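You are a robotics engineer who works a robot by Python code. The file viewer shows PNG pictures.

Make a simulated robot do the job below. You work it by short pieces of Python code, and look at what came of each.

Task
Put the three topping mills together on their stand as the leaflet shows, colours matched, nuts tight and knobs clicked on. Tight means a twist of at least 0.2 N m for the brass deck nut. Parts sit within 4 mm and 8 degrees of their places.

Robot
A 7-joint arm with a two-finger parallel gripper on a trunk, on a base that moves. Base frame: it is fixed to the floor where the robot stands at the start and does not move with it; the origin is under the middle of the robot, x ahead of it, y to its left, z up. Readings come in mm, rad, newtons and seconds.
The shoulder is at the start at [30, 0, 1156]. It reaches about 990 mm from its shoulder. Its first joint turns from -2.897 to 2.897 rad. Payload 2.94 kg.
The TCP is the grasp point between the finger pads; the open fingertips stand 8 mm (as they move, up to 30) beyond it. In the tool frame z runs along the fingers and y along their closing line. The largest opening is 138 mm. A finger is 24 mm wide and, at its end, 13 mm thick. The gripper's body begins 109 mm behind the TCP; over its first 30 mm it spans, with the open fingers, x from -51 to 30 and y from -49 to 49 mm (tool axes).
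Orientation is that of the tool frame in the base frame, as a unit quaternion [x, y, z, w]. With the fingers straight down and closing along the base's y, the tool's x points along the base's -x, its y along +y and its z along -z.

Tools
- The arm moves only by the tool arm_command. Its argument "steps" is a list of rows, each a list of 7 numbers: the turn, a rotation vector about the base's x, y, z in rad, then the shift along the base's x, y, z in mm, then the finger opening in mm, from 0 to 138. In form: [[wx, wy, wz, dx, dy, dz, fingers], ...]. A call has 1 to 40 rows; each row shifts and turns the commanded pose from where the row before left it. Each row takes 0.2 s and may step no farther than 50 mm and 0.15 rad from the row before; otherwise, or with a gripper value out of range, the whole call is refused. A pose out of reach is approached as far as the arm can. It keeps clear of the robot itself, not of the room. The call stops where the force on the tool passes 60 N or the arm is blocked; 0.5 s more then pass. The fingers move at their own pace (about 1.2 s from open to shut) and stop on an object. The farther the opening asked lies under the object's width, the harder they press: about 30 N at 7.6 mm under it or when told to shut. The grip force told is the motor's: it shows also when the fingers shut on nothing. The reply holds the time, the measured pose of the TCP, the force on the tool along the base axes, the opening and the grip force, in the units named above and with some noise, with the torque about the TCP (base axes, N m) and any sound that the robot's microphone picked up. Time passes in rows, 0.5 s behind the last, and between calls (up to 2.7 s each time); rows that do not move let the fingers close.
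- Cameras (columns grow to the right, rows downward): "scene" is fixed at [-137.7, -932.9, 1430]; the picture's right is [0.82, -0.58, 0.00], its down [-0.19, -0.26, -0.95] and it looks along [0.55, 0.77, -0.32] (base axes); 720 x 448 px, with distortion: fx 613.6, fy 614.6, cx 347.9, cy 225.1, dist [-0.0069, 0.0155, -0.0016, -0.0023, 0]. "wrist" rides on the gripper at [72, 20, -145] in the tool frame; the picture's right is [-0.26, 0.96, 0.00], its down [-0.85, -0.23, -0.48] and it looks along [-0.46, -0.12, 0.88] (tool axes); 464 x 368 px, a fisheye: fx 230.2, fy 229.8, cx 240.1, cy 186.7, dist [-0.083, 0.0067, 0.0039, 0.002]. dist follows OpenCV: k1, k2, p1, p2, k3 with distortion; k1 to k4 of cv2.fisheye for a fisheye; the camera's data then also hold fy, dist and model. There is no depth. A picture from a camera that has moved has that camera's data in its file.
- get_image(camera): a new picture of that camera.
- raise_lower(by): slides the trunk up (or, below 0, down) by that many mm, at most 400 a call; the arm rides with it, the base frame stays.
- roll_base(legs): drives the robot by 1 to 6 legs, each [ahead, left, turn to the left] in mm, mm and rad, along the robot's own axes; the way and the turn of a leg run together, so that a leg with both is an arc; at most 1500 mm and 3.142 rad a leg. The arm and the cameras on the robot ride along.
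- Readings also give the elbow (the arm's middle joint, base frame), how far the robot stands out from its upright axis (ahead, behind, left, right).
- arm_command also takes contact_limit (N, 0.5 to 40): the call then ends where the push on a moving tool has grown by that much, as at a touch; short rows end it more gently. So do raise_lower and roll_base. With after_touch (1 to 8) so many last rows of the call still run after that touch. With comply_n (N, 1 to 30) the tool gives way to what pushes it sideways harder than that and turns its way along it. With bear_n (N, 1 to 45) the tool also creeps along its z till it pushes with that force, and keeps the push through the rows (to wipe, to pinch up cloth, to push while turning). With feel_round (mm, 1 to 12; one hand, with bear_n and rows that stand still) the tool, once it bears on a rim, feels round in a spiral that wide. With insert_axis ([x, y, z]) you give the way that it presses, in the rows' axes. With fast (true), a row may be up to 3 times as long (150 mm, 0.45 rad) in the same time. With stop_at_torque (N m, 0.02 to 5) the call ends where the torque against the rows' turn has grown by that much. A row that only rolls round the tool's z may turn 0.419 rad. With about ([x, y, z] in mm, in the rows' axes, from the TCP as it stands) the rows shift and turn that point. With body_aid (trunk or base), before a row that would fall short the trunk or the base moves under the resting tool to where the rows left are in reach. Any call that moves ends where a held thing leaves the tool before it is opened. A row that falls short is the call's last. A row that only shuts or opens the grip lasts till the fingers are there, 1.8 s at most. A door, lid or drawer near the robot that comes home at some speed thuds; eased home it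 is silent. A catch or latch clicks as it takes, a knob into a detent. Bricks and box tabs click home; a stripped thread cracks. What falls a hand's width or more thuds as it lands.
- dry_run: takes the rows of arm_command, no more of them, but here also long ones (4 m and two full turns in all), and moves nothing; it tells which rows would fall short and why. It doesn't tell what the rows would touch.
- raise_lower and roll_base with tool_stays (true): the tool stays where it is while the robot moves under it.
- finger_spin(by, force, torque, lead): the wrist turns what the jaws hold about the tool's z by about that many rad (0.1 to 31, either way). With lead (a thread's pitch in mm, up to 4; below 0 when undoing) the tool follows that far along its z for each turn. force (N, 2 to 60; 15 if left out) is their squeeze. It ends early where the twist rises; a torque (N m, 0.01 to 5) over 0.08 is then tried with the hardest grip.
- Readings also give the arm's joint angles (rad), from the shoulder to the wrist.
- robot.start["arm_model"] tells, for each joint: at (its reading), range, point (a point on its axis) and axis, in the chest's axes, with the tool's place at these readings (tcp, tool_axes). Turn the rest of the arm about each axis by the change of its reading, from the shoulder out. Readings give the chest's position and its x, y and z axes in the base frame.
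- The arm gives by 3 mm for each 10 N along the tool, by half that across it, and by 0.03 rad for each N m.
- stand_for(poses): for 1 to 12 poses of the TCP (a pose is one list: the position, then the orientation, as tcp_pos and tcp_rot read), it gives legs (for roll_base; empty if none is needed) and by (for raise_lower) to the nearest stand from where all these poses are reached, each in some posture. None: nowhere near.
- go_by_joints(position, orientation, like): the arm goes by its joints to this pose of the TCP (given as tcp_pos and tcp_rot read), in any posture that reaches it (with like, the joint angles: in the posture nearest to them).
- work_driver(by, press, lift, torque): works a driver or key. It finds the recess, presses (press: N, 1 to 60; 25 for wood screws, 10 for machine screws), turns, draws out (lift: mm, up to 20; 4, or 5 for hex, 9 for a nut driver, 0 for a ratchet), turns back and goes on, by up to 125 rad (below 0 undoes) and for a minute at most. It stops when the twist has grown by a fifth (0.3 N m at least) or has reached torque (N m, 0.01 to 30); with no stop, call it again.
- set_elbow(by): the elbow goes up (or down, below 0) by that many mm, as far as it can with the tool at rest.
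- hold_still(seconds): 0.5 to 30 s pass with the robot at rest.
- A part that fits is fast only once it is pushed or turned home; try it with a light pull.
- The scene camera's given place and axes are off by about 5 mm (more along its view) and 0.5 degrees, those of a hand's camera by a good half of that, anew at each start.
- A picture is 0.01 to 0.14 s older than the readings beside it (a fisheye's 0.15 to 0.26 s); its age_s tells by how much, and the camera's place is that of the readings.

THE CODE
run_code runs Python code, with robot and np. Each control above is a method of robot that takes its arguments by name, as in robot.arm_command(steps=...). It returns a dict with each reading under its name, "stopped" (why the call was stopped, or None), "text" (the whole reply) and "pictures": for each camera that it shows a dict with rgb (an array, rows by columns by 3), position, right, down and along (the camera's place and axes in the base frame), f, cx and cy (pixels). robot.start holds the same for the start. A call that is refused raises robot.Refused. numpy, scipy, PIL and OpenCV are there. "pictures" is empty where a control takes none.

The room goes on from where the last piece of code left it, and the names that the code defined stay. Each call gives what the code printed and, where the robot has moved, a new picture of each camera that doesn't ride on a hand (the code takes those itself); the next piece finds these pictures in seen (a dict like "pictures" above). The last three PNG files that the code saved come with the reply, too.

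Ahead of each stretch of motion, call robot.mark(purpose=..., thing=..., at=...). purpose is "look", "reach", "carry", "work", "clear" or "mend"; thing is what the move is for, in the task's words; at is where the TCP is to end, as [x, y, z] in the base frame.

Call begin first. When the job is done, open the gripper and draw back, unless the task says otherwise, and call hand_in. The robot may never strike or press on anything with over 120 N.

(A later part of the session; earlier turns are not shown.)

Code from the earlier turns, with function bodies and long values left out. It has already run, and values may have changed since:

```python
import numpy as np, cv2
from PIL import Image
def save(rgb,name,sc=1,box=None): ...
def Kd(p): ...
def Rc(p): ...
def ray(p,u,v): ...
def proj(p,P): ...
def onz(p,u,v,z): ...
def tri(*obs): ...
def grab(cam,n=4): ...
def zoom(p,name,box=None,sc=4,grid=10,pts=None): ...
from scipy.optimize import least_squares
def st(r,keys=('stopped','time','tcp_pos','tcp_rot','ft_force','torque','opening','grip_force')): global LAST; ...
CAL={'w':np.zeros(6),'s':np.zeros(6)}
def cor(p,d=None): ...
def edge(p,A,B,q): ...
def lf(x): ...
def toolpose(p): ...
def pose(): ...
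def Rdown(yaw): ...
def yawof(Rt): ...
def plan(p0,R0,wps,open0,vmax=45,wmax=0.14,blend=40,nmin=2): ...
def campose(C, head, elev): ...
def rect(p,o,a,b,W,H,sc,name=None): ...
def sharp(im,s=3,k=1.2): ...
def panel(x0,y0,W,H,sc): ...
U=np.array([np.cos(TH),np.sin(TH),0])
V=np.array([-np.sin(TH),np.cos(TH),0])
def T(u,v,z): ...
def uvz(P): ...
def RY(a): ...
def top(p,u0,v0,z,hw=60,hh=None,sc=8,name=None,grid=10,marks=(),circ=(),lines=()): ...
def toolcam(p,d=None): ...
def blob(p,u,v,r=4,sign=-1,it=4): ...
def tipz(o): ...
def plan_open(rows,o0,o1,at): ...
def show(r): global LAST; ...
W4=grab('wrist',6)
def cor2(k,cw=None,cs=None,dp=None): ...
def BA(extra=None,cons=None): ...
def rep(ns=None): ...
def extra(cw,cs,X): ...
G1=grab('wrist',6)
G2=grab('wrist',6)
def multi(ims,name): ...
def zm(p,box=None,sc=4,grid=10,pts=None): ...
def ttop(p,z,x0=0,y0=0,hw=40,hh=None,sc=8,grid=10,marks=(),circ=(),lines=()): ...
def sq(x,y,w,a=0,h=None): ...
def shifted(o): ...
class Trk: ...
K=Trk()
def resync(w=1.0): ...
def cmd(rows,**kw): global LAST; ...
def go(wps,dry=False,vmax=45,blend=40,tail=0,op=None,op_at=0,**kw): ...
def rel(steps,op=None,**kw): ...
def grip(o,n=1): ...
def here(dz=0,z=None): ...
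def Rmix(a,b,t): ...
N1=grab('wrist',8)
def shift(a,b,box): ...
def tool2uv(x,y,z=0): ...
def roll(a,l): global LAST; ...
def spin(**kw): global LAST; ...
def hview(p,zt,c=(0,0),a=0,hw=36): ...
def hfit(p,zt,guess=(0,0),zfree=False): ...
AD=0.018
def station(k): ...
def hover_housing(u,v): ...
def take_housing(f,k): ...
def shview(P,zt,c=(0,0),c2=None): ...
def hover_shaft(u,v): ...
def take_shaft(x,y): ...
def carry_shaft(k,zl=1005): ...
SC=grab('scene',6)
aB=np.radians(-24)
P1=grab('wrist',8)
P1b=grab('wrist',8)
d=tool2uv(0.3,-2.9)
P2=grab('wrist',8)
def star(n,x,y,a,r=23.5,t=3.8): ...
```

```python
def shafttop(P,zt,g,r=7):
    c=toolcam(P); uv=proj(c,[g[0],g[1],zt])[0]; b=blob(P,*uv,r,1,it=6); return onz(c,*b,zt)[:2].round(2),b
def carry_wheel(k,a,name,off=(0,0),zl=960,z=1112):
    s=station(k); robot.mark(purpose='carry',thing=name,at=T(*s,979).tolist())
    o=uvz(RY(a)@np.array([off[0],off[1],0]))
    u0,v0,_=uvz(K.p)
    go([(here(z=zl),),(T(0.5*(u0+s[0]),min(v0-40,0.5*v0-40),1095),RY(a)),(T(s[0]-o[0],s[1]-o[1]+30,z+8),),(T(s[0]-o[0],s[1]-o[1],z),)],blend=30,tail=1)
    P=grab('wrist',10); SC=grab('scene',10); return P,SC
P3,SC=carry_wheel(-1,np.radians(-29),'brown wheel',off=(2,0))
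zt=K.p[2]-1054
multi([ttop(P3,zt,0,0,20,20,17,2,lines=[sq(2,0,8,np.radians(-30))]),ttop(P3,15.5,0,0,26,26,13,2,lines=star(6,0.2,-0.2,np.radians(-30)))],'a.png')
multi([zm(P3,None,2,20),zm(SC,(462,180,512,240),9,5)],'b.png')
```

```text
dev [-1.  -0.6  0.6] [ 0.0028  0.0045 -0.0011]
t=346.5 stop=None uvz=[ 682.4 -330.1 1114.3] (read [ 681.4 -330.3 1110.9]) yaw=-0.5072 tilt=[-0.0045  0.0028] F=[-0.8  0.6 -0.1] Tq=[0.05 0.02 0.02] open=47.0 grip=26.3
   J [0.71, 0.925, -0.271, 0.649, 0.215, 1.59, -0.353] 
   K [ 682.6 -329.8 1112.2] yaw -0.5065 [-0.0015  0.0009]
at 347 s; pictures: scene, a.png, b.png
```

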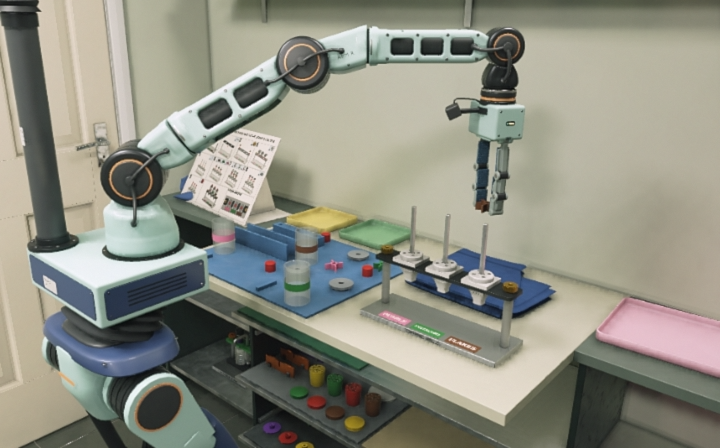

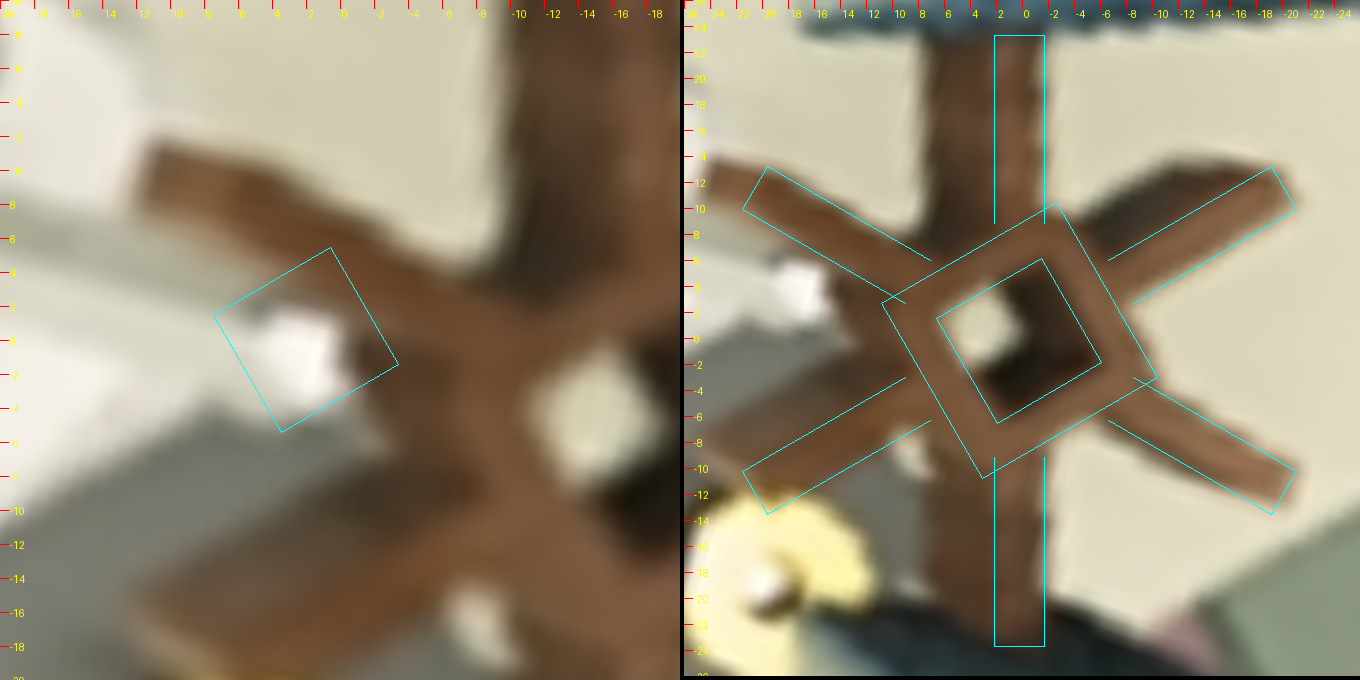

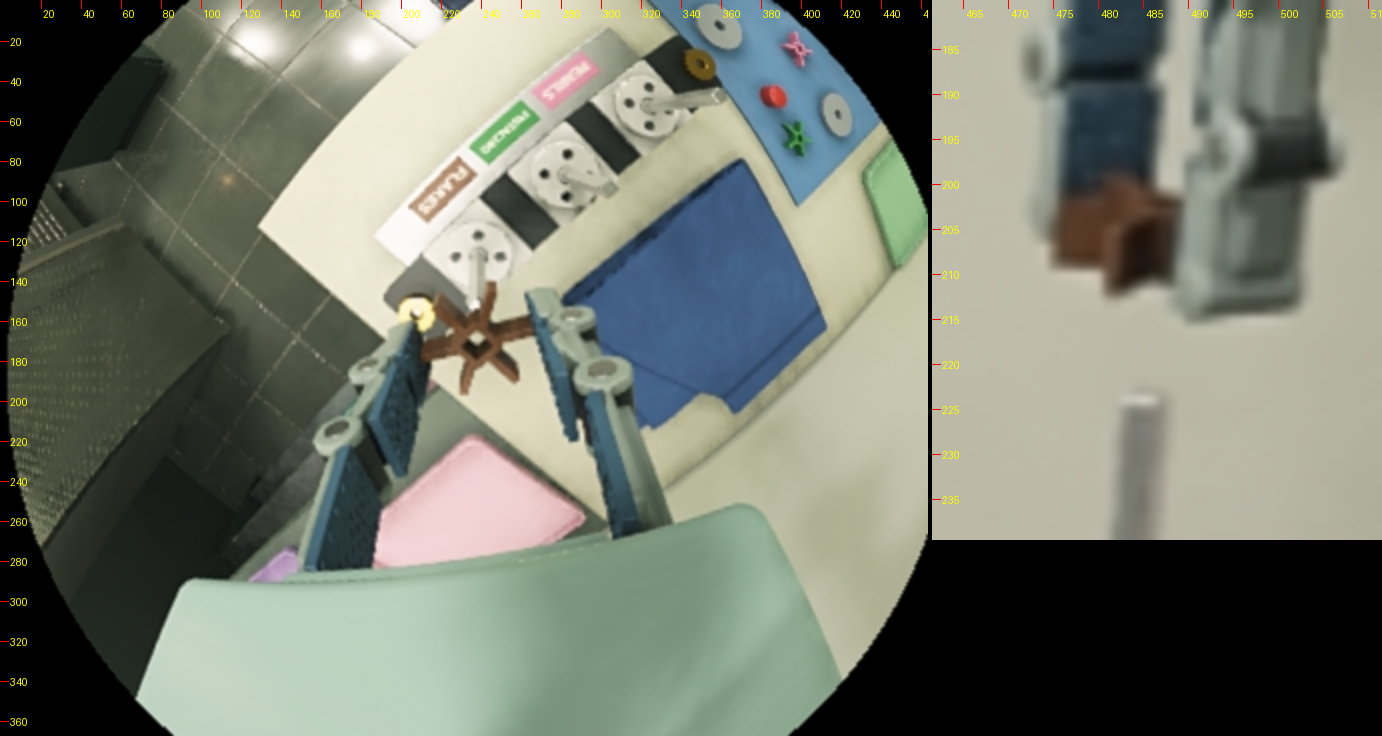

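```python
def holes(P,ks=(-1,0,1)):
    c=cor(P); out={}
    for k in ks:
        s=station(k)
        for i in (-1,1):
            for j in (-1,1):
                X=T(s[0]+11.2*(i-AD*j),s[1]+11.2*(j+AD*i),948.5); uv=proj(c,X)[0]
                if not(8<uv[0]<455 and 8<uv[1]<280): continue
                rr=np.linalg.norm(proj(c,[X+6.5*U,X+6.5*V])-uv,axis=1).mean()
                try: b=blob(P,*uv,rr,it=8)
                except Exception: continue
                if np.isfinite(b).all(): out[(k,i,j)]=(b,uvz(onz(c,*b,948.5)-X)[:2].round(1))
    return out
Hs=holes(P3)
for k,v in Hs.items(): print(k,np.round(v[0],1),v[1])
def contrast(im,lo,hi): return Image.fromarray(np.clip((np.array(im).astype(float)-lo)/(hi-lo)*255,0,255).astype(np.uint8))
multi([contrast(top(P3,*station(k),1054,12,12,19,grid=2,lines=[sq(*station(k),8,AD)]),120,255) for k in (1,0,-1)],'a.png')
c=cor(SC)
multi([zm(SC,(q[0]-8,q[1]-8,q[0]+8,q[1]+8),28,2,pts=[q]) for q in proj(c,[T(*station(k),1054) for k in (1,0,-1)])],'b.png')
```

```text
(-1, -1, -1) [227.5 127.8] [ 0.1 -1.7]
(-1, -1, 1) [238.8 117.2] [ 0.4 -1.8]
(-1, 1, -1) [245.2 145.3] [14.2 -2.4]
(-1, 1, 1) [249.6 127.8] [-0.2 -2.1]
(0, -1, -1) [271.8  86.6] [ 0.2 -0.2]
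(0, -1, 1) [283.4  76.6] [ 0.3 -0.3]
(0, 1, -1) [283.   97.8] [0.1 0.2]
(0, 1, 1) [294.4  85.7] [-2.3  2.3]
(1, -1, -1) [314.2  51.1] [0.3 0.1]
(1, -1, 1) [324.   43.2] [ 0.1 -0.2]
(1, 1, -1) [324.3  62.3] [-0.3  0.3]
(1, 1, 1) [333.7  55.4] [ 0.6 -1.4]
at 347 s; pictures: a.png, b.png
```

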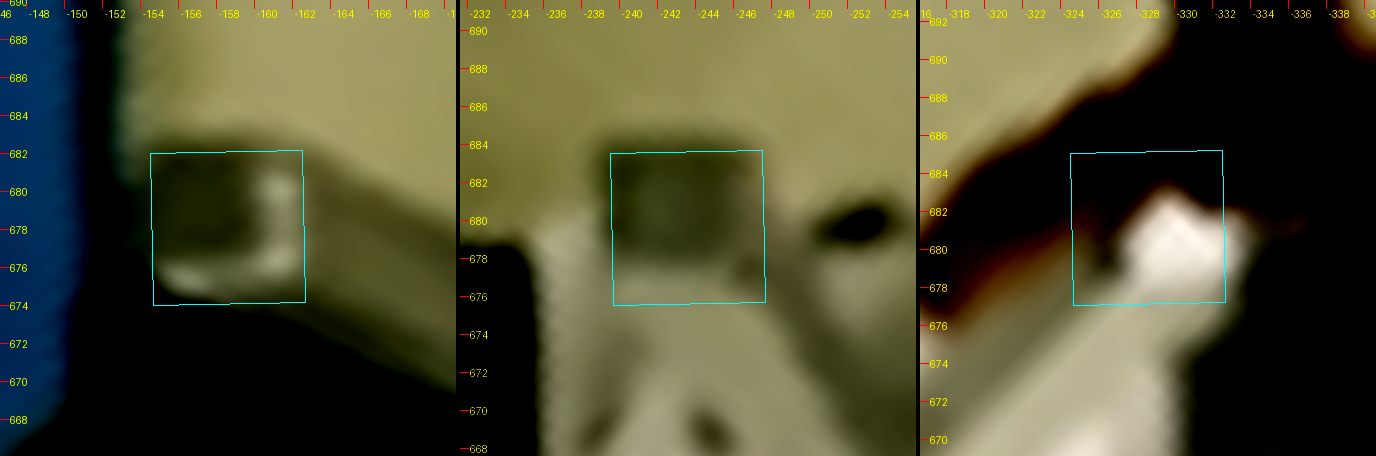

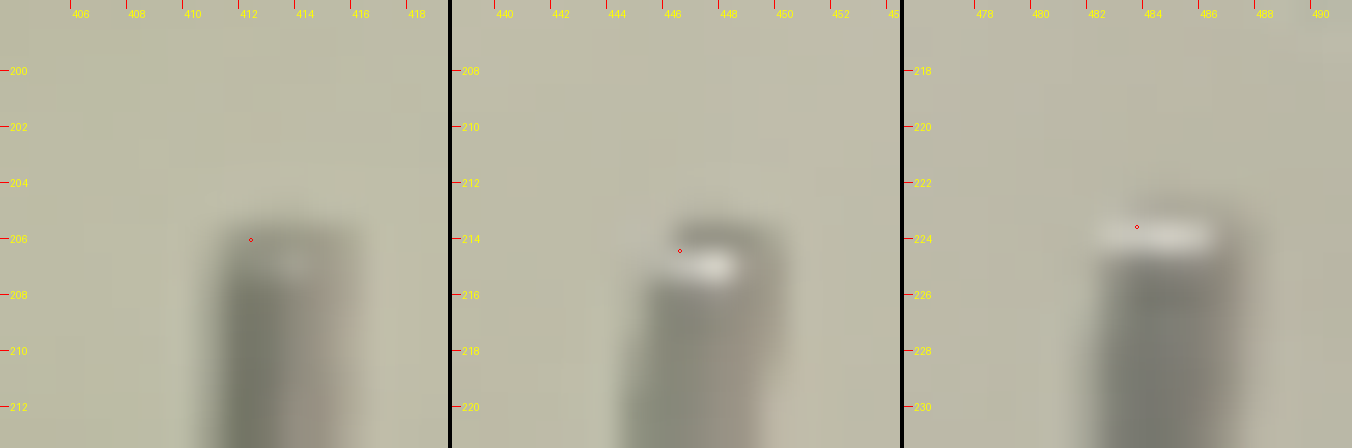

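```python
def regist(Pref,Href,P,zfix=None):
    """pose of picture P relative to the static holes as seen in Pref"""
    Hn=holes(P); ks=[k for k in Href if k in Hn and np.linalg.norm(Hn[k][1]-np.median([v[1] for v in Hn.values()],0))<3 and np.linalg.norm(Href[k][1]-np.median([v[1] for v in Href.values()],0))<3]
    X=np.array([onz(cor(Pref),*Href[k][0],948.5) for k in ks]); uv=np.array([Hn[k][0] for k in ks])
    def f(d): return np.concatenate([((proj(cor(P,CAL['w']+d),X)-uv)/0.15).ravel(),d[:3]/1.5,d[3:]/0.002])
    s=least_squares(f,np.zeros(6),loss='cauchy'); print('reg',len(ks),s.x.round(4),'rms',np.sqrt(np.median(s.fun[:-6]**2)).round(2)*0.15)
    return cor(P,CAL['w']+s.x)
def totool(c,P,X):
    # world point -> tool frame, through corrected camera c
    tc=toolcam(P); return tc['position']+Rc(tc)@(Rc(c).T@(np.array(X)-c['position']))
Xs=T(681.6,-330.0,1054); q=proj(cor(P3),Xs)[0]
print(totool(cor(P3),P3,Xs).round(2)); t=onz(toolcam(P3),*q,58.2); print(t.round(2))
d=tool2uv(t[0]-0.2,t[1]+0.2,0)+tool2uv(0,0,28)*[1,1,0]; print(d)
rel([(d[0],d[1],-10),(0,0,-10),(0,0,-4),(0,0,0)])
P4=grab('wrist',10); SC=grab('scene',10)
c4=regist(P3,Hs,P4)
# scale-consistent point
c3=cor(P3); Xs2=c3['position']+(Xs-c3['position'])
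print('shaft top in tool',totool(c4,P4,Xs).round(2))
zm(SC,(462,195,512,245),14,2).save('b.png')
multi([ttop(P4,z,0,0,24,24,14,2,lines=[sq(0.2,-0.2,8,np.radians(-30))]) for z in (70,K.p[2]-948.5)],'a.png')
```

```text
[ 0.45 -0.37 60.32]
[ 1.19 -0.15 58.2 ]
[-0.88321818  0.5546228   0.00175647]
t=347.6 stop=None uvz=[ 680.5 -329.5 1088.5] (read [ 681.  -329.  1087.8]) yaw=-0.5065 tilt=[-0.0037  0.0034] F=[-1.  -0.3  0.1] Tq=[-0.   -0.01 -0.01] open=47.0 grip=26.4
   J [0.698, 0.911, -0.271, 0.747, 0.211, 1.508, -0.36] 
   K [ 681.7 -329.2 1088.2] yaw -0.5065 [-0.0015  0.0009]
reg 10 [ 0.7147  0.8309  0.3608 -0.0003 -0.0002  0.0015] rms 0.0465
shaft top in tool [-0.32 -0.38 34.62]
at 348 s; pictures: scene, b.png, a.png
```

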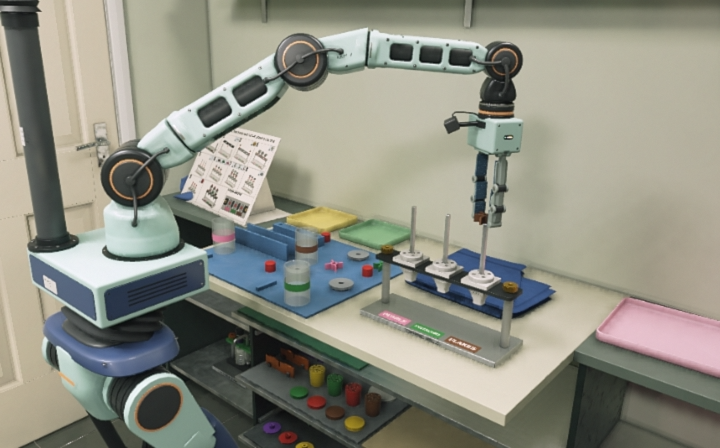

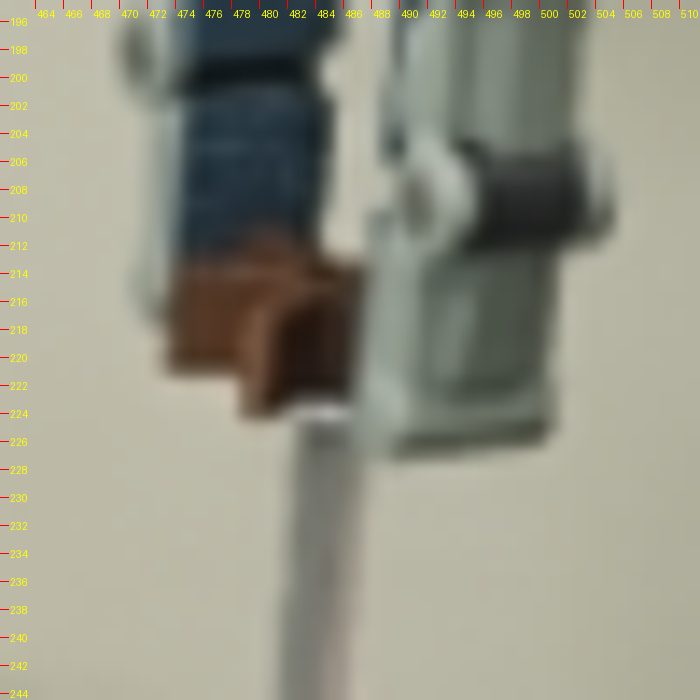

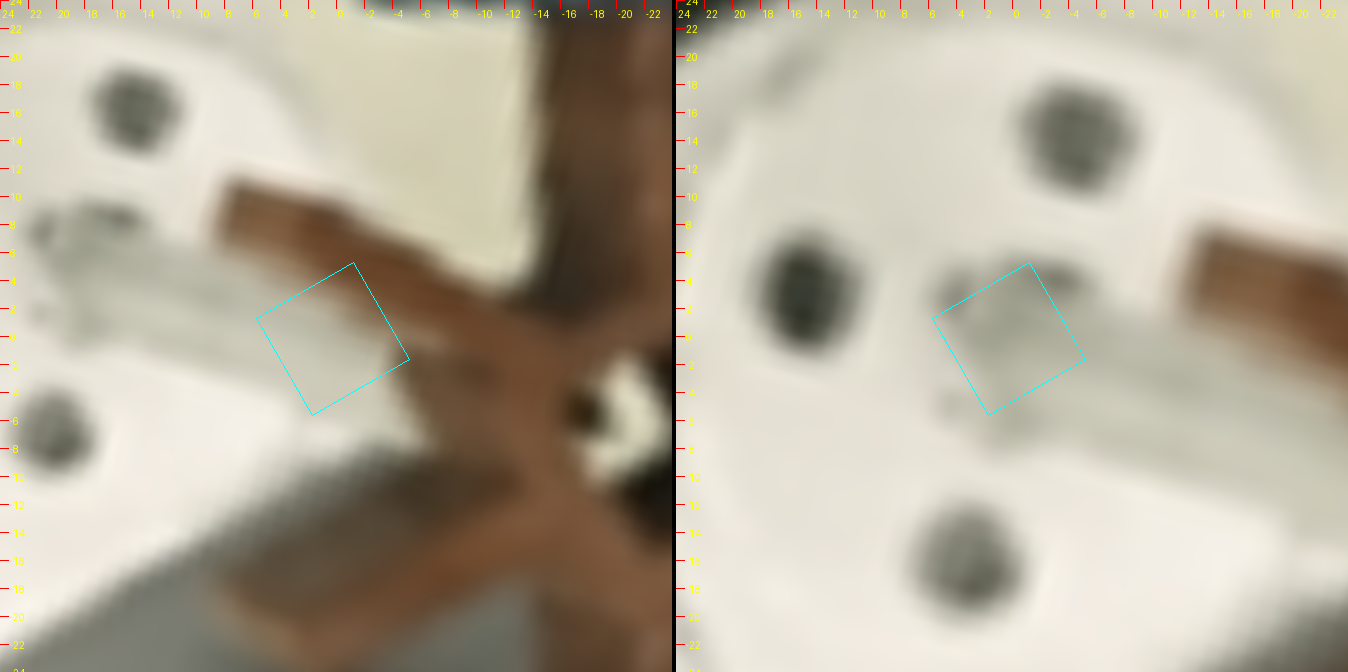

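```python
rel([(0,0,-2)]*5+[(0,0,-5)]+[(0,0,-10)]*8+[(0,0,-4)]*2+[(0,0,-2)]*6,contact_limit=4)
SC=grab('scene',10); P5=grab('wrist',8)
multi([zm(SC,(455,195,515,300),7,5),ttop(P5,15.5,0,0,30,30,11,5,lines=star(6,0.2,-0.2,np.radians(-30)))],'b.png')
```

```text
t=354.0 stop=stopped in row 21: the force on the tool changed by as much as was asked; the commanded pose now lies on the row's line, as far along as the tool got uvz=[ 681.3 -329.6  981.1] (read [ 680.5 -329.5  981.1]) yaw=-0.5070 tilt=[-0.0042  0.0042] F=[-0.5  0.2  0.1] Tq=[ 0.01 -0.03 -0.03] open=47.0 grip=26.4
   J [0.686, 0.967, -0.253, 0.951, 0.218, 1.25, -0.38] ["stopped in row 21: the force on the tool changed by as much as was asked; the commanded pose now lies on the row's line, as far along as the tool got"]
   K [ 680.9 -329.5  981.1] yaw -0.507 [-0.0042  0.0042]
at 354 s; pictures: scene, b.png
```

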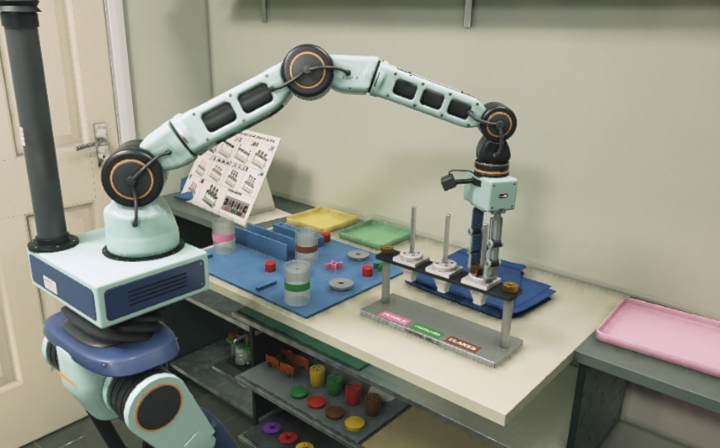

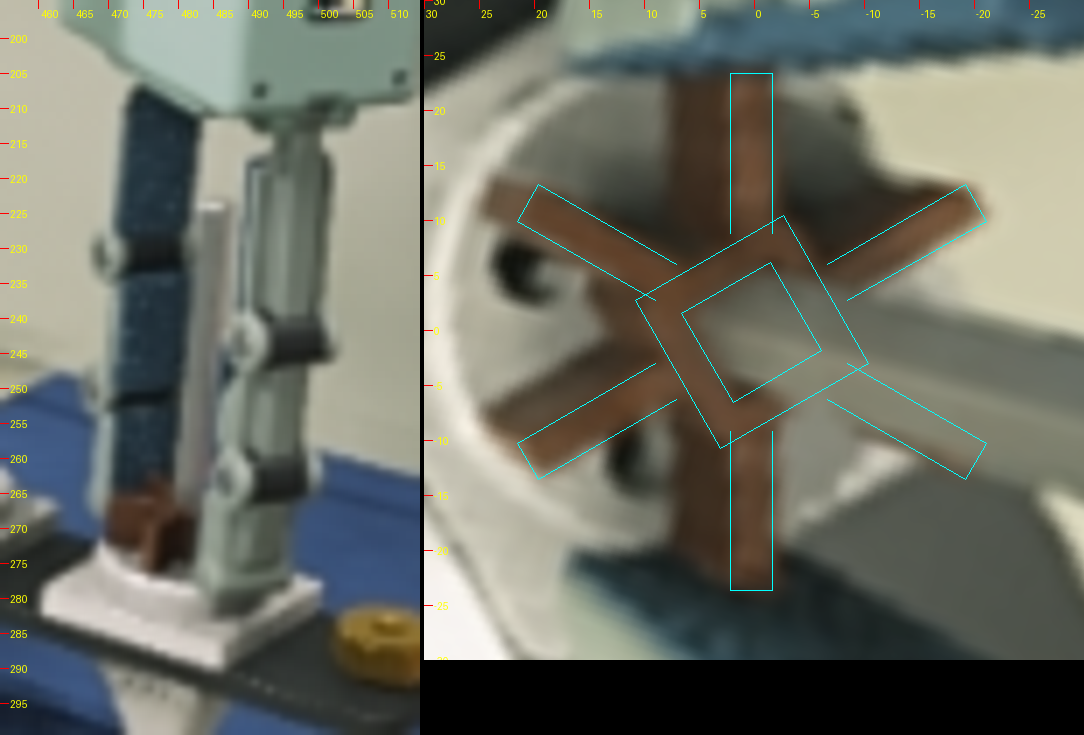

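```python
robot.mark(purpose='clear',thing='brown wheel',at=here(z=1100).tolist())
grip(58)
P5=grab('wrist',8); SC=grab('scene',8)
robot.mark(purpose='reach',thing='green wheel',at=T(833.3,40.5,837).tolist())
go([(here(z=1112),),(T(790,-90,1085),RY(-0.2)),(T(831,34,960),RY(np.radians(-2))),(T(833.3,40.5,872),)],blend=22)
P1=grab('wrist',8); SC=grab('scene',8)
multi([ttop(P1,K.p[2]-821,0,0,32,32,13,5,lines=star(5,0,2,np.radians(54))),zm(SC,(455,235,515,300),9,5)],'a.png')
```

```text
t=354.5 stop=None uvz=[ 681.3 -329.6  980.9] (read [ 680.5 -329.5  981.1]) yaw=-0.5069 tilt=[-0.0044  0.0043] F=[-0.4 -1.2 -0.2] Tq=[0.05 0.01 0.01] open=57.5 grip=0.0
   J [0.686, 0.967, -0.253, 0.951, 0.218, 1.25, -0.38] ['mean force: [-0.18, -0.06, 0.16]']
   K [ 680.9 -329.5  981.1] yaw -0.507 [-0.0042  0.0042]
   dev [0.6 0.1 0.2] [-0.0023  0.0009 -0.0006]
t=358.4 stop=None uvz=[834.1  41.5 872.1] (read [833.6  39.7 872.3]) yaw=-0.0355 tilt=[-0.0009 -0.0023] F=[ 0.3  0.3 -0.3] Tq=[0.02 0.02 0.02] open=57.5 grip=0.1
   J [0.106, 0.991, -0.099, 1.222, 0.099, 0.932, -0.169] 
   K [833.6  40.6 872.1] yaw -0.0352 [-0.0005 -0.0012]
at 358 s; pictures: scene, a.png
```

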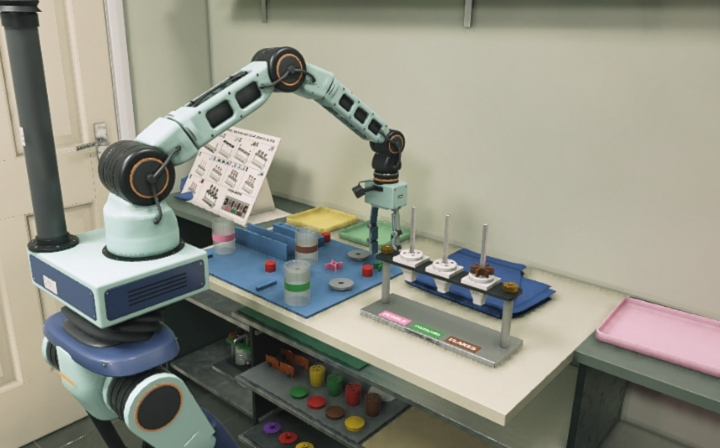

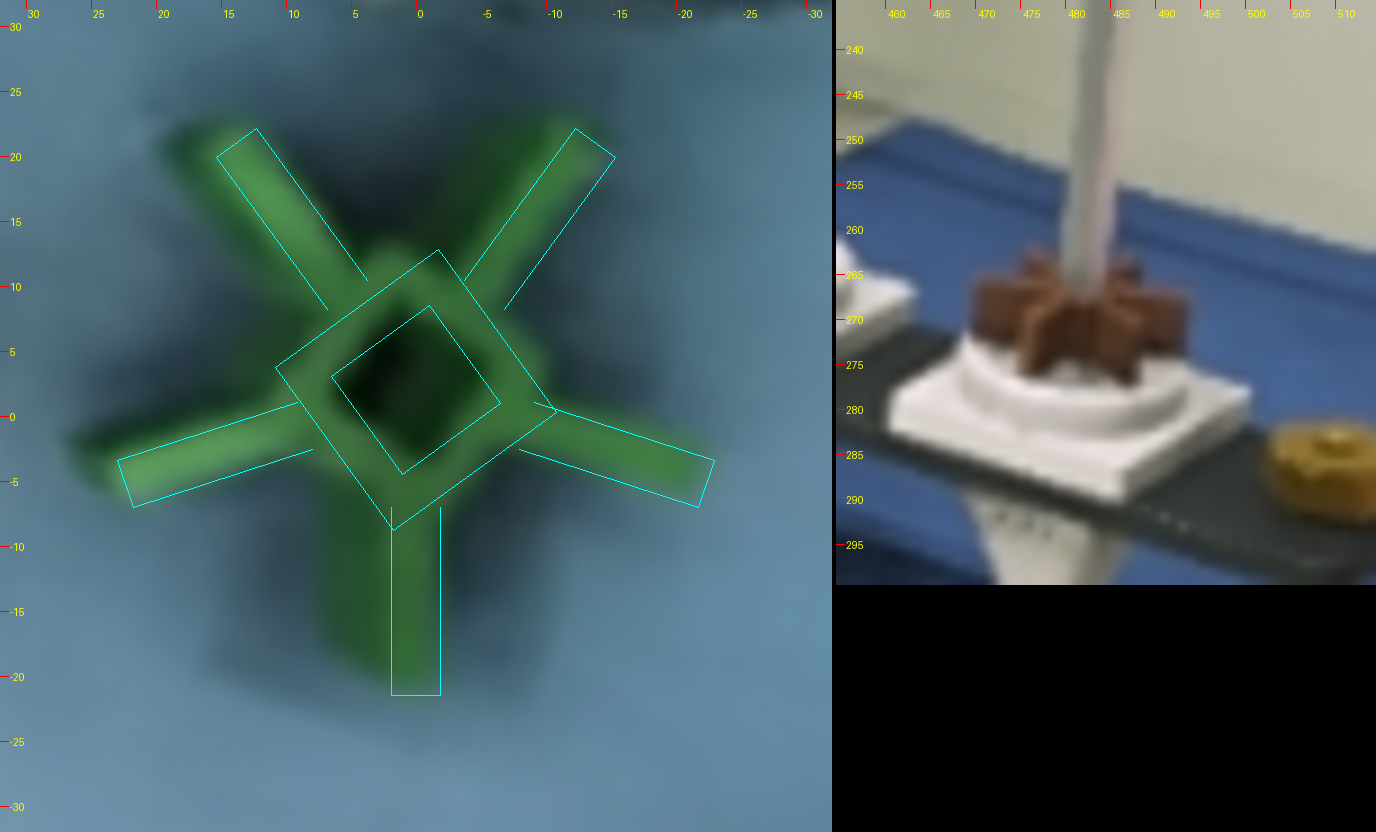

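```python
d=tool2uv(0.6,0.8)
rel([(d[0],d[1],-10),(0,0,-15),(0,0,837.5-K.p[2]+25)],contact_limit=6)
grip(33,2)
P2=grab('wrist',8)
def star(n,x,y,a,r=23.5,t=3.6):
    L=[]
    for i in range(n):
        b=a+2*np.pi*i/n; c,s=np.cos(b),np.sin(b)
        L.append([(x+c*l-s*w,y+s*l+c*w) for l,w in [(9,t/2),(r,t/2),(r,-t/2),(9,-t/2)]])
    return L+[sq(x,y,9.3,a),sq(x,y,15.5,a)]
ttop(P2,16.5,0,0,30,30,16,5,lines=star(5,0,1.7,np.radians(126))).save('a.png')
```

```text
t=360.1 stop=None uvz=[833.   43.1 837.7] (read [832.3  42.1 838.4]) yaw=-0.0357 tilt=[-0.0009 -0.0038] F=[-0.4 -0.2 -0.3] Tq=[ 0.01 -0.02  0.03] open=57.5 grip=0.1
   J [0.106, 1.051, -0.094, 1.213, 0.101, 0.883, -0.168] 
   K [833.   41.4 837.5] yaw -0.0352 [-0.0005 -0.0012]
t=361.0 stop=None uvz=[833.   43.3 838.2] (read [832.3  42.3 838.9]) yaw=-0.0358 tilt=[-0.0009 -0.0024] F=[0.2 1.6 1.2] Tq=[ 0.02 -0.   -0.02] open=43.5 grip=28.5
   J [0.106, 1.051, -0.094, 1.211, 0.103, 0.883, -0.169] ['mean force: [0.03, 0.26, 0.75]']
   K [833.   41.4 837.5] yaw -0.0352 [-0.0005 -0.0012]
at 361 s; pictures: scene, a.png
```

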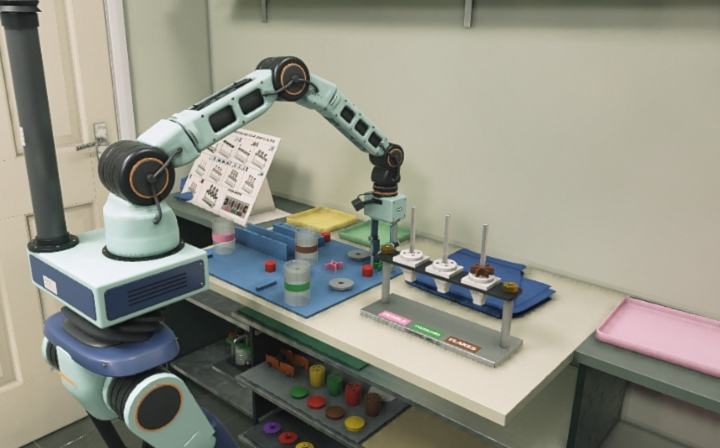

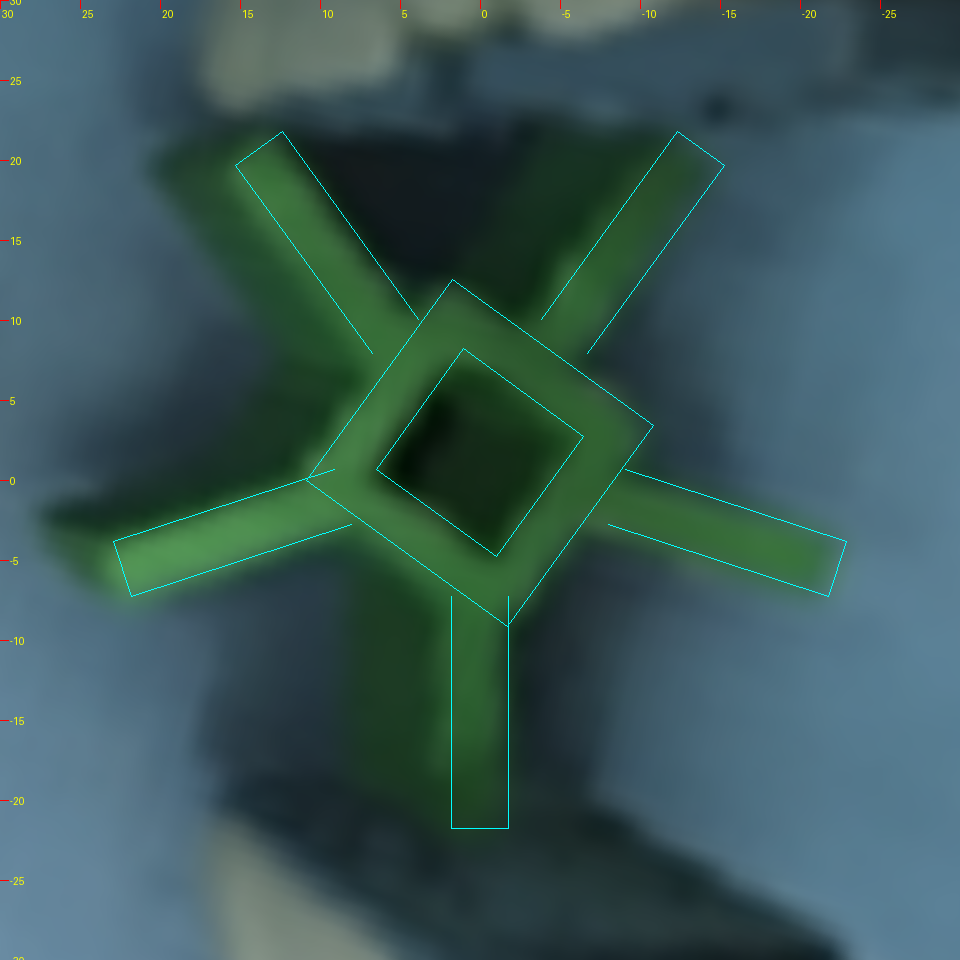

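```python
def carry_wheel(k,a,name,off=(0,0),zl=990,z=1114,mid=None):
    s=station(k); robot.mark(purpose='carry',thing=name,at=T(*s,981).tolist())
    o=uvz(RY(a)@np.array([off[0],off[1],0])); e=s-o[:2]
    u0,v0,_=uvz(K.p); dirn=np.array([u0,v0])-e; dirn/=np.linalg.norm(dirn)
    go([(here(z=zl),),(T(*(e+dirn*150),z+6),RY(a)),(T(*(e+dirn*25),z+8),),(T(*e,z),)],blend=35,tail=1)
    P=grab('wrist',10); SC=grab('scene',10); return P,SC
P3,SC=carry_wheel(0,np.radians(-53),'green wheel',off=(3,2.5))
Hs=holes(P3)
for k,v in Hs.items(): print(k,np.round(v[0],1),v[1])
multi([contrast(top(P3,*station(k),1054,12,12,19,grid=2,lines=[sq(*station(k),8,AD)]),60,255) for k in (1,0)]+[ttop(P3,17.3,0,0,26,26,9,5,lines=star(5,0.2,1.6,np.radians(126)))],'a.png')
```

```text
dev [ 0.8 -0.8 -1. ] [ 0.0032 -0.0011 -0.0006]
t=364.4 stop=None uvz=[ 680.6 -246.9 1113.3] (read [ 679.9 -249.6 1112.6]) yaw=-0.9256 tilt=[0.0011 0.0032] F=[-1.   0.1 -0.1] Tq=[0.01 0.02 0.  ] open=43.5 grip=28.5
   J [0.504, 0.686, -0.374, 1.107, 0.237, 1.388, 0.098] 
   K [ 679.7 -247.8 1113.7] yaw -0.9252 [0.0004 0.0011]
(-1, -1, -1) [214.3 183.6] [ 7.5 -3.5]
(-1, -1, 1) [210.3 169.5] [-5.6 -5.3]
(-1, 1, -1) [229.1 180.6] [4.8 9.7]
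(-1, 1, 1) [225.3 168.6] [-7.3  4.2]
(0, -1, -1) [229.7 129.7] [0.6 1. ]
(0, -1, 1) [235.3 115.4] [0.6 1. ]
(0, 1, -1) [244.  134.7] [-0.2  1.1]
(0, 1, 1) [250.1 120.9] [0.2 0.9]
(1, -1, -1) [251.6  75.1] [0.3 1.1]
(1, -1, 1) [257.4  61.2] [0.1 0.7]
(1, 1, -1) [266.8  80.7] [-0.1  1.5]
(1, 1, 1) [275.2  65.8] [2.3 4.3]
at 364 s; pictures: scene, a.png
```

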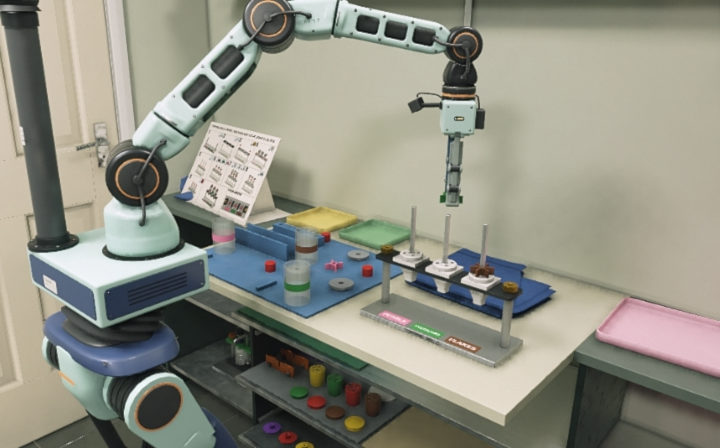

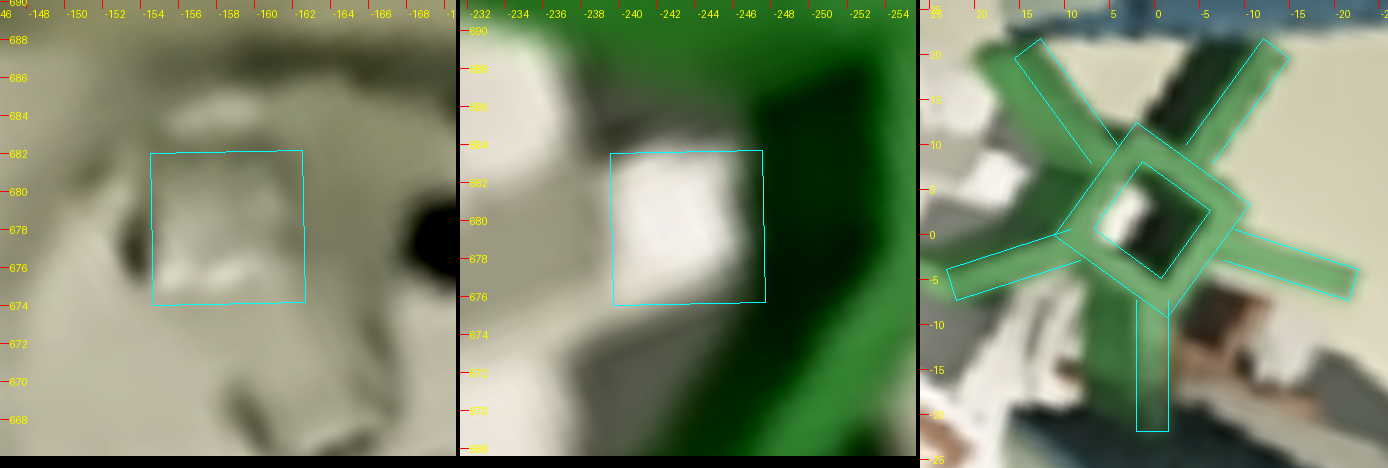

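```python
def regist(Pref,Href,P,keys=None):
    Hn=holes(P); m0=np.median([v[1] for k,v in Href.items() if keys is None or k in keys],0)
    ks=[k for k in Href if k in Hn and (keys is None or k in keys) and np.linalg.norm(Href[k][1]-m0)<2]
    m1=np.median([Hn[k][1]-Href[k][1] for k in ks],0); ks=[k for k in ks if np.linalg.norm(Hn[k][1]-Href[k][1]-m1)<1.6]
    X=np.array([onz(cor(Pref),*Href[k][0],948.5) for k in ks]); uv=np.array([Hn[k][0] for k in ks])
    def f(d): return np.concatenate([((proj(cor(P,CAL['w']+d),X)-uv)/0.15).ravel(),d[:3]/1.5,d[3:]/0.002])
    s=least_squares(f,np.zeros(6),loss='cauchy'); print('reg',len(ks),s.x.round(4),'rms',np.sqrt(np.median(s.fun[:-6]**2)).round(2)*0.15)
    return cor(P,CAL['w']+s.x)
def lineup(P3,Xs,wc,zb,keys):
    t=totool(cor(P3),P3,Xs); print('shaft in tool',t.round(2))
    d=tool2uv(t[0]-wc[0],t[1]-wc[1],0); dz=-(t[2]-zb-4.5)
    rel([(d[0],d[1],dz*0.45),(0,0,dz*0.4),(0,0,dz*0.15),(0,0,0)])
    P4=grab('wrist',10); c4=regist(P3,Hs,P4,keys); t=totool(c4,P4,Xs); print('shaft in tool',t.round(2),'offset',(t[:2]-wc).round(2))
    return P4,t
keys=[k for k in Hs if k[0]>=0]
P4,t=lineup(P3,T(679.9,-242.6,1054),(0.1,1.6),31.3,keys)
ttop(P4,17.3,0,0,26,26,14,5,lines=star(5,0.1,1.6,np.radians(126))).save('a.png')
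```

```text
shaft in tool [ 3.74  1.91 59.32]
t=365.3 stop=None uvz=[ 678.9 -243.4 1090.4] (read [ 677.2 -244.5 1088.9]) yaw=-0.9256 tilt=[0.0007 0.0004] F=[-1.1 -0.9  0.4] Tq=[ 0.01 -0.03  0.01] open=43.5 grip=28.8
   J [0.49, 0.682, -0.37, 1.178, 0.237, 1.319, 0.096] 
   K [ 677.7 -244.7 1090.1] yaw -0.9252 [0.0004 0.0011]
reg 7 [-0.0189  0.2347 -1.194  -0.     -0.0003  0.0008] rms 0.0645
shaft in tool [-0.32  1.24 37.56] offset [-0.42 -0.36]
at 365 s; pictures: scene, a.png
```

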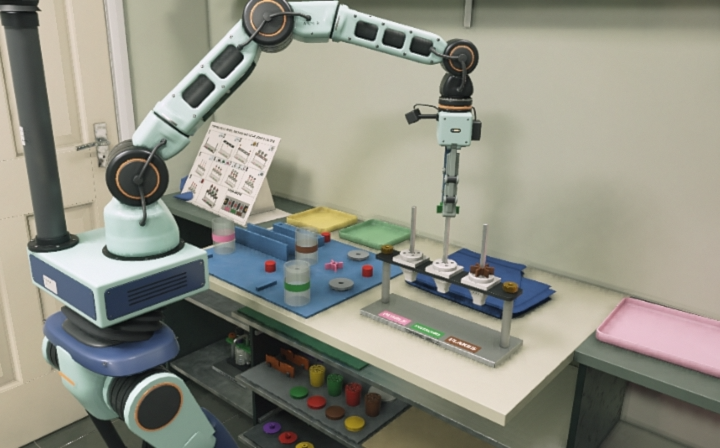

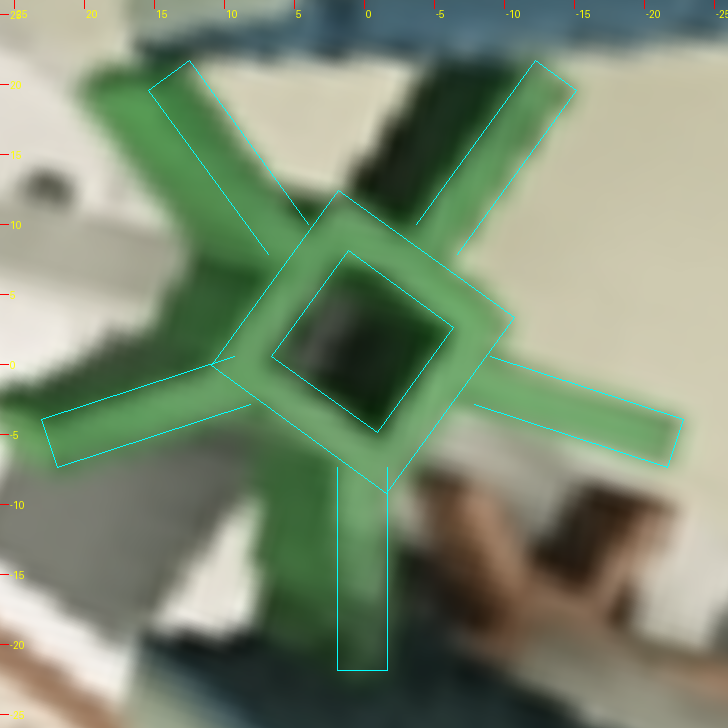

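```python
d=tool2uv(-0.35,-0.3)
rel([(d[0],d[1],-2)]+[(0,0,-2)]*5+[(0,0,-5)]+[(0,0,-10)]*8+[(0,0,-4)]*2+[(0,0,-2)]*5,contact_limit=4)
SC=grab('scene',10)
zm(SC,(415,195,505,300),7,5).save('b.png')
```

```text
t=371.8 stop=stopped in row 22: the force on the tool changed by as much as was asked; the commanded pose now lies on the row's line, as far along as the tool got uvz=[ 677.5 -244.8  981. ] (read [ 677.5 -245.4  980.6]) yaw=-0.9236 tilt=[0.0007 0.0004] F=[-0.6 -0.1  0.2] Tq=[-0.   -0.02 -0.01] open=43.5 grip=28.5
   J [0.499, 0.782, -0.339, 1.326, 0.269, 1.077, 0.066] ["stopped in row 22: the force on the tool changed by as much as was asked; the commanded pose now lies on the row's line, as far along as the tool got"]
   K [ 677.5 -245.1  980.8] yaw -0.9236 [0.0007 0.0004]
at 372 s; pictures: scene, b.png
```

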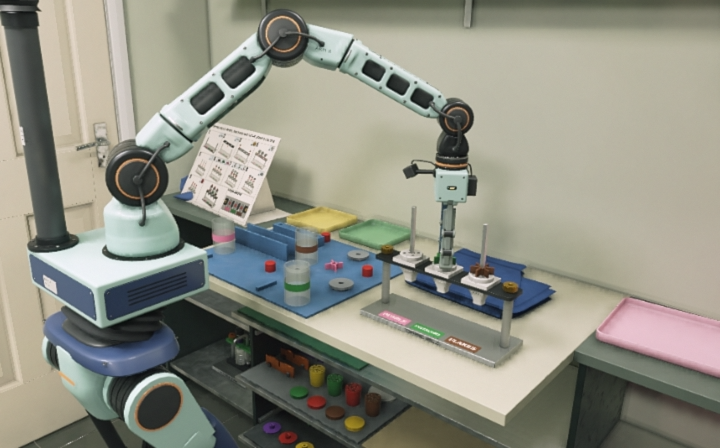

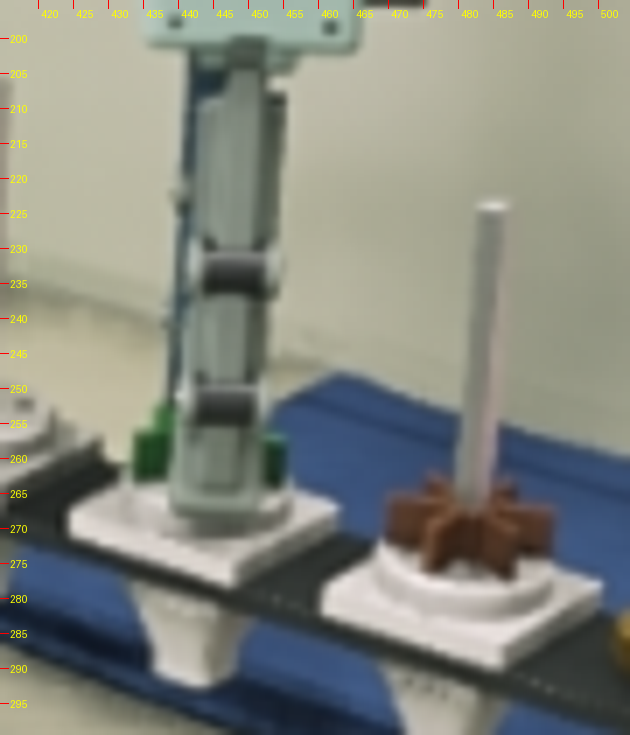

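```python
robot.mark(purpose='clear',thing='green wheel',at=here(z=1100).tolist())
grip(58)
robot.mark(purpose='reach',thing='pink wheel',at=T(745.7,135.5,837.5).tolist())
go([(here(z=1115),),(T(720,-20,1090),RY(np.radians(-40))),(T(744,128,965),RY(np.radians(-34))),(T(745.7,135.5,872),)],blend=22)
P1=grab('wrist',8); SC=grab('scene',8)
multi([ttop(P1,K.p[2]-821,0,0,32,32,13,5,lines=star(4,0,0,0)),zm(SC,(420,235,480,300),9,5)],'a.png')
```

```text
t=372.3 stop=None uvz=[ 677.4 -244.7  980.9] (read [ 677.4 -245.4  980.5]) yaw=-0.9237 tilt=[0.0005 0.0005] F=[-0.1 -0.2  0.8] Tq=[0.   0.   0.02] open=58.6 grip=0.1
   J [0.499, 0.782, -0.339, 1.326, 0.269, 1.077, 0.066] ['mean force: [0.51, 0.27, 0.17]']
   K [ 677.5 -245.1  980.8] yaw -0.9236 [0.0007 0.0004]
   dev [ 0.3  0.8 -0.5] [-0.0007  0.0029 -0.0038]
t=376.2 stop=None uvz=[746.2 136.2 872.4] (read [745.8 136.3 870.7]) yaw=-0.5972 tilt=[-0.0029 -0.0007] F=[-0.8 -0.5 -0.4] Tq=[-0.03  0.01 -0.01] open=58.6 grip=0.1
   J [-0.103, 0.782, -0.152, 1.669, 0.164, 0.705, 0.48] 
   K [745.8 135.9 871.8] yaw -0.5953 [-0.0014 -0.0003]
at 376 s; pictures: scene, a.png
```

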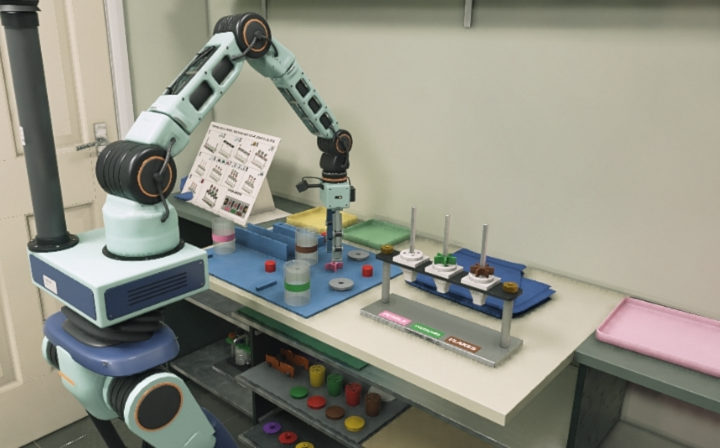

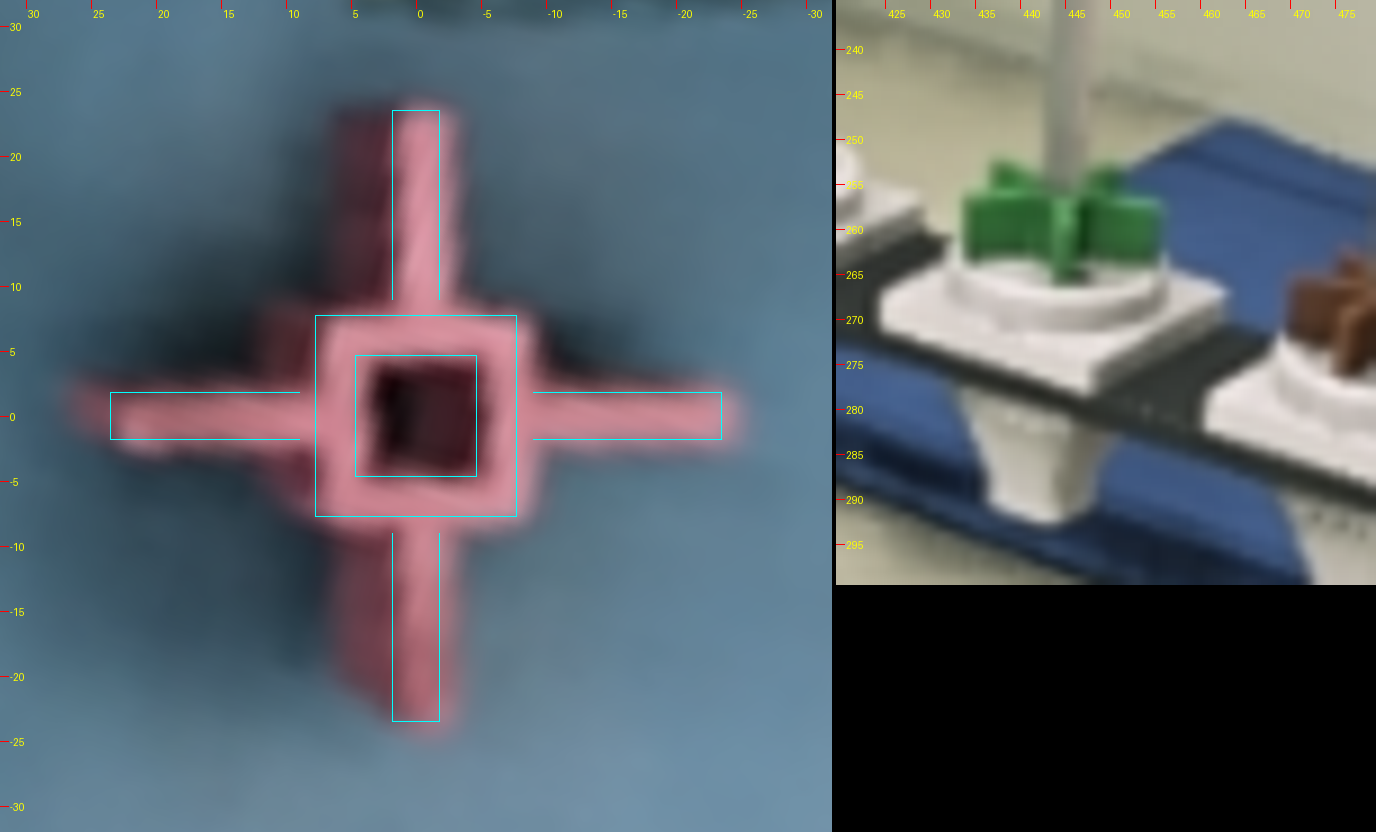

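```python
d=tool2uv(-1.0,0.1)
rel([(d[0],d[1],-10),(0,0,-15),(0,0,837.5-K.p[2]+25)],contact_limit=6)
r=grip(37,2); assert 45<r['opening']<48.5
P2=grab('wrist',8)
P3,SC=carry_wheel(1,np.radians(1),'pink wheel',off=(3,4.5))
Hs=holes(P3)
for k,v in Hs.items(): print(k,np.round(v[0],1),v[1])
multi([contrast(top(P3,*station(k),1054,12,12,19,grid=2,lines=[sq(*station(k),8,AD)]),60,255) for k in (1,)]+[ttop(P3,16.8,0,0,26,26,14,5,lines=star(4,0,-0.2,0))],'a.png')
zm(P3,None,2.5,20).save('b.png')
```

```text
t=377.9 stop=None uvz=[747.4 136.6 839.1] (read [747.2 134.8 838.8]) yaw=-0.5970 tilt=[-0.0033 -0.0001] F=[-0.1 -0.4  0.2] Tq=[ 0.01  0.01 -0.01] open=58.6 grip=0.1
   J [-0.093, 0.85, -0.14, 1.658, 0.173, 0.649, 0.471] 
   K [746.7 135.4 837.5] yaw -0.5953 [-0.0014 -0.0003]
t=378.8 stop=None uvz=[747.5 136.7 839.1] (read [747.1 134.8 838.8]) yaw=-0.5971 tilt=[-0.0032  0.0001] F=[-0.4 -1.   0.1] Tq=[ 0.    0.01 -0.03] open=46.7 grip=24.9
   J [-0.093, 0.85, -0.14, 1.656, 0.173, 0.649, 0.471] ['mean force: [0.02, 0.58, -0.17]']
   K [746.7 135.4 837.5] yaw -0.5953 [-0.0014 -0.0003]
   dev [-0.5 -1.1 -0.8] [ 0.0004 -0.0017  0.0019]
t=381.8 stop=None uvz=[ 680.5 -164.2 1113.3] (read [ 680.7 -164.1 1113.1]) yaw=0.0194 tilt=[0.0017 0.0004] F=[ 1.  -0.  -0.6] Tq=[ 0.02 -0.   -0.02] open=46.7 grip=25.5
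   J [0.473, 0.51, -0.173, 1.361, 0.091, 1.276, -0.654] 
   K [ 681.  -163.4 1113.7] yaw 0.0181 [0.0006 0.0001]
(-1, -1, -1) [132.9 151.8] [0.  3.1]
(-1, -1, 1) [141.3 149.8] [ 2.  -2.8]
(-1, 1, -1) [139.5 167.1] [5.9 3.5]
(-1, 1, 1) [144.8 160. ] [-2.6 -4.2]
(0, -1, -1) [176.5 135.5] [-1.1 -0.7]
(0, -1, 1) [188.5 131.9] [-0.7 -3.8]
(0, 1, -1) [187.9 150.2] [3.4 8.4]
(0, 1, 1) [191.3 146.2] [-0.8 -6.9]
(1, -1, -1) [231.1 119.4] [-1.1 -2.3]
(1, -1, 1) [246.2 115.3] [-1.4 -2.8]
(1, 1, -1) [235.  133.3] [-2.2 -2.5]
(1, 1, 1) [250.1 129.5] [-2.2 -2.7]
at 382 s; pictures: scene, a.png, b.png
```

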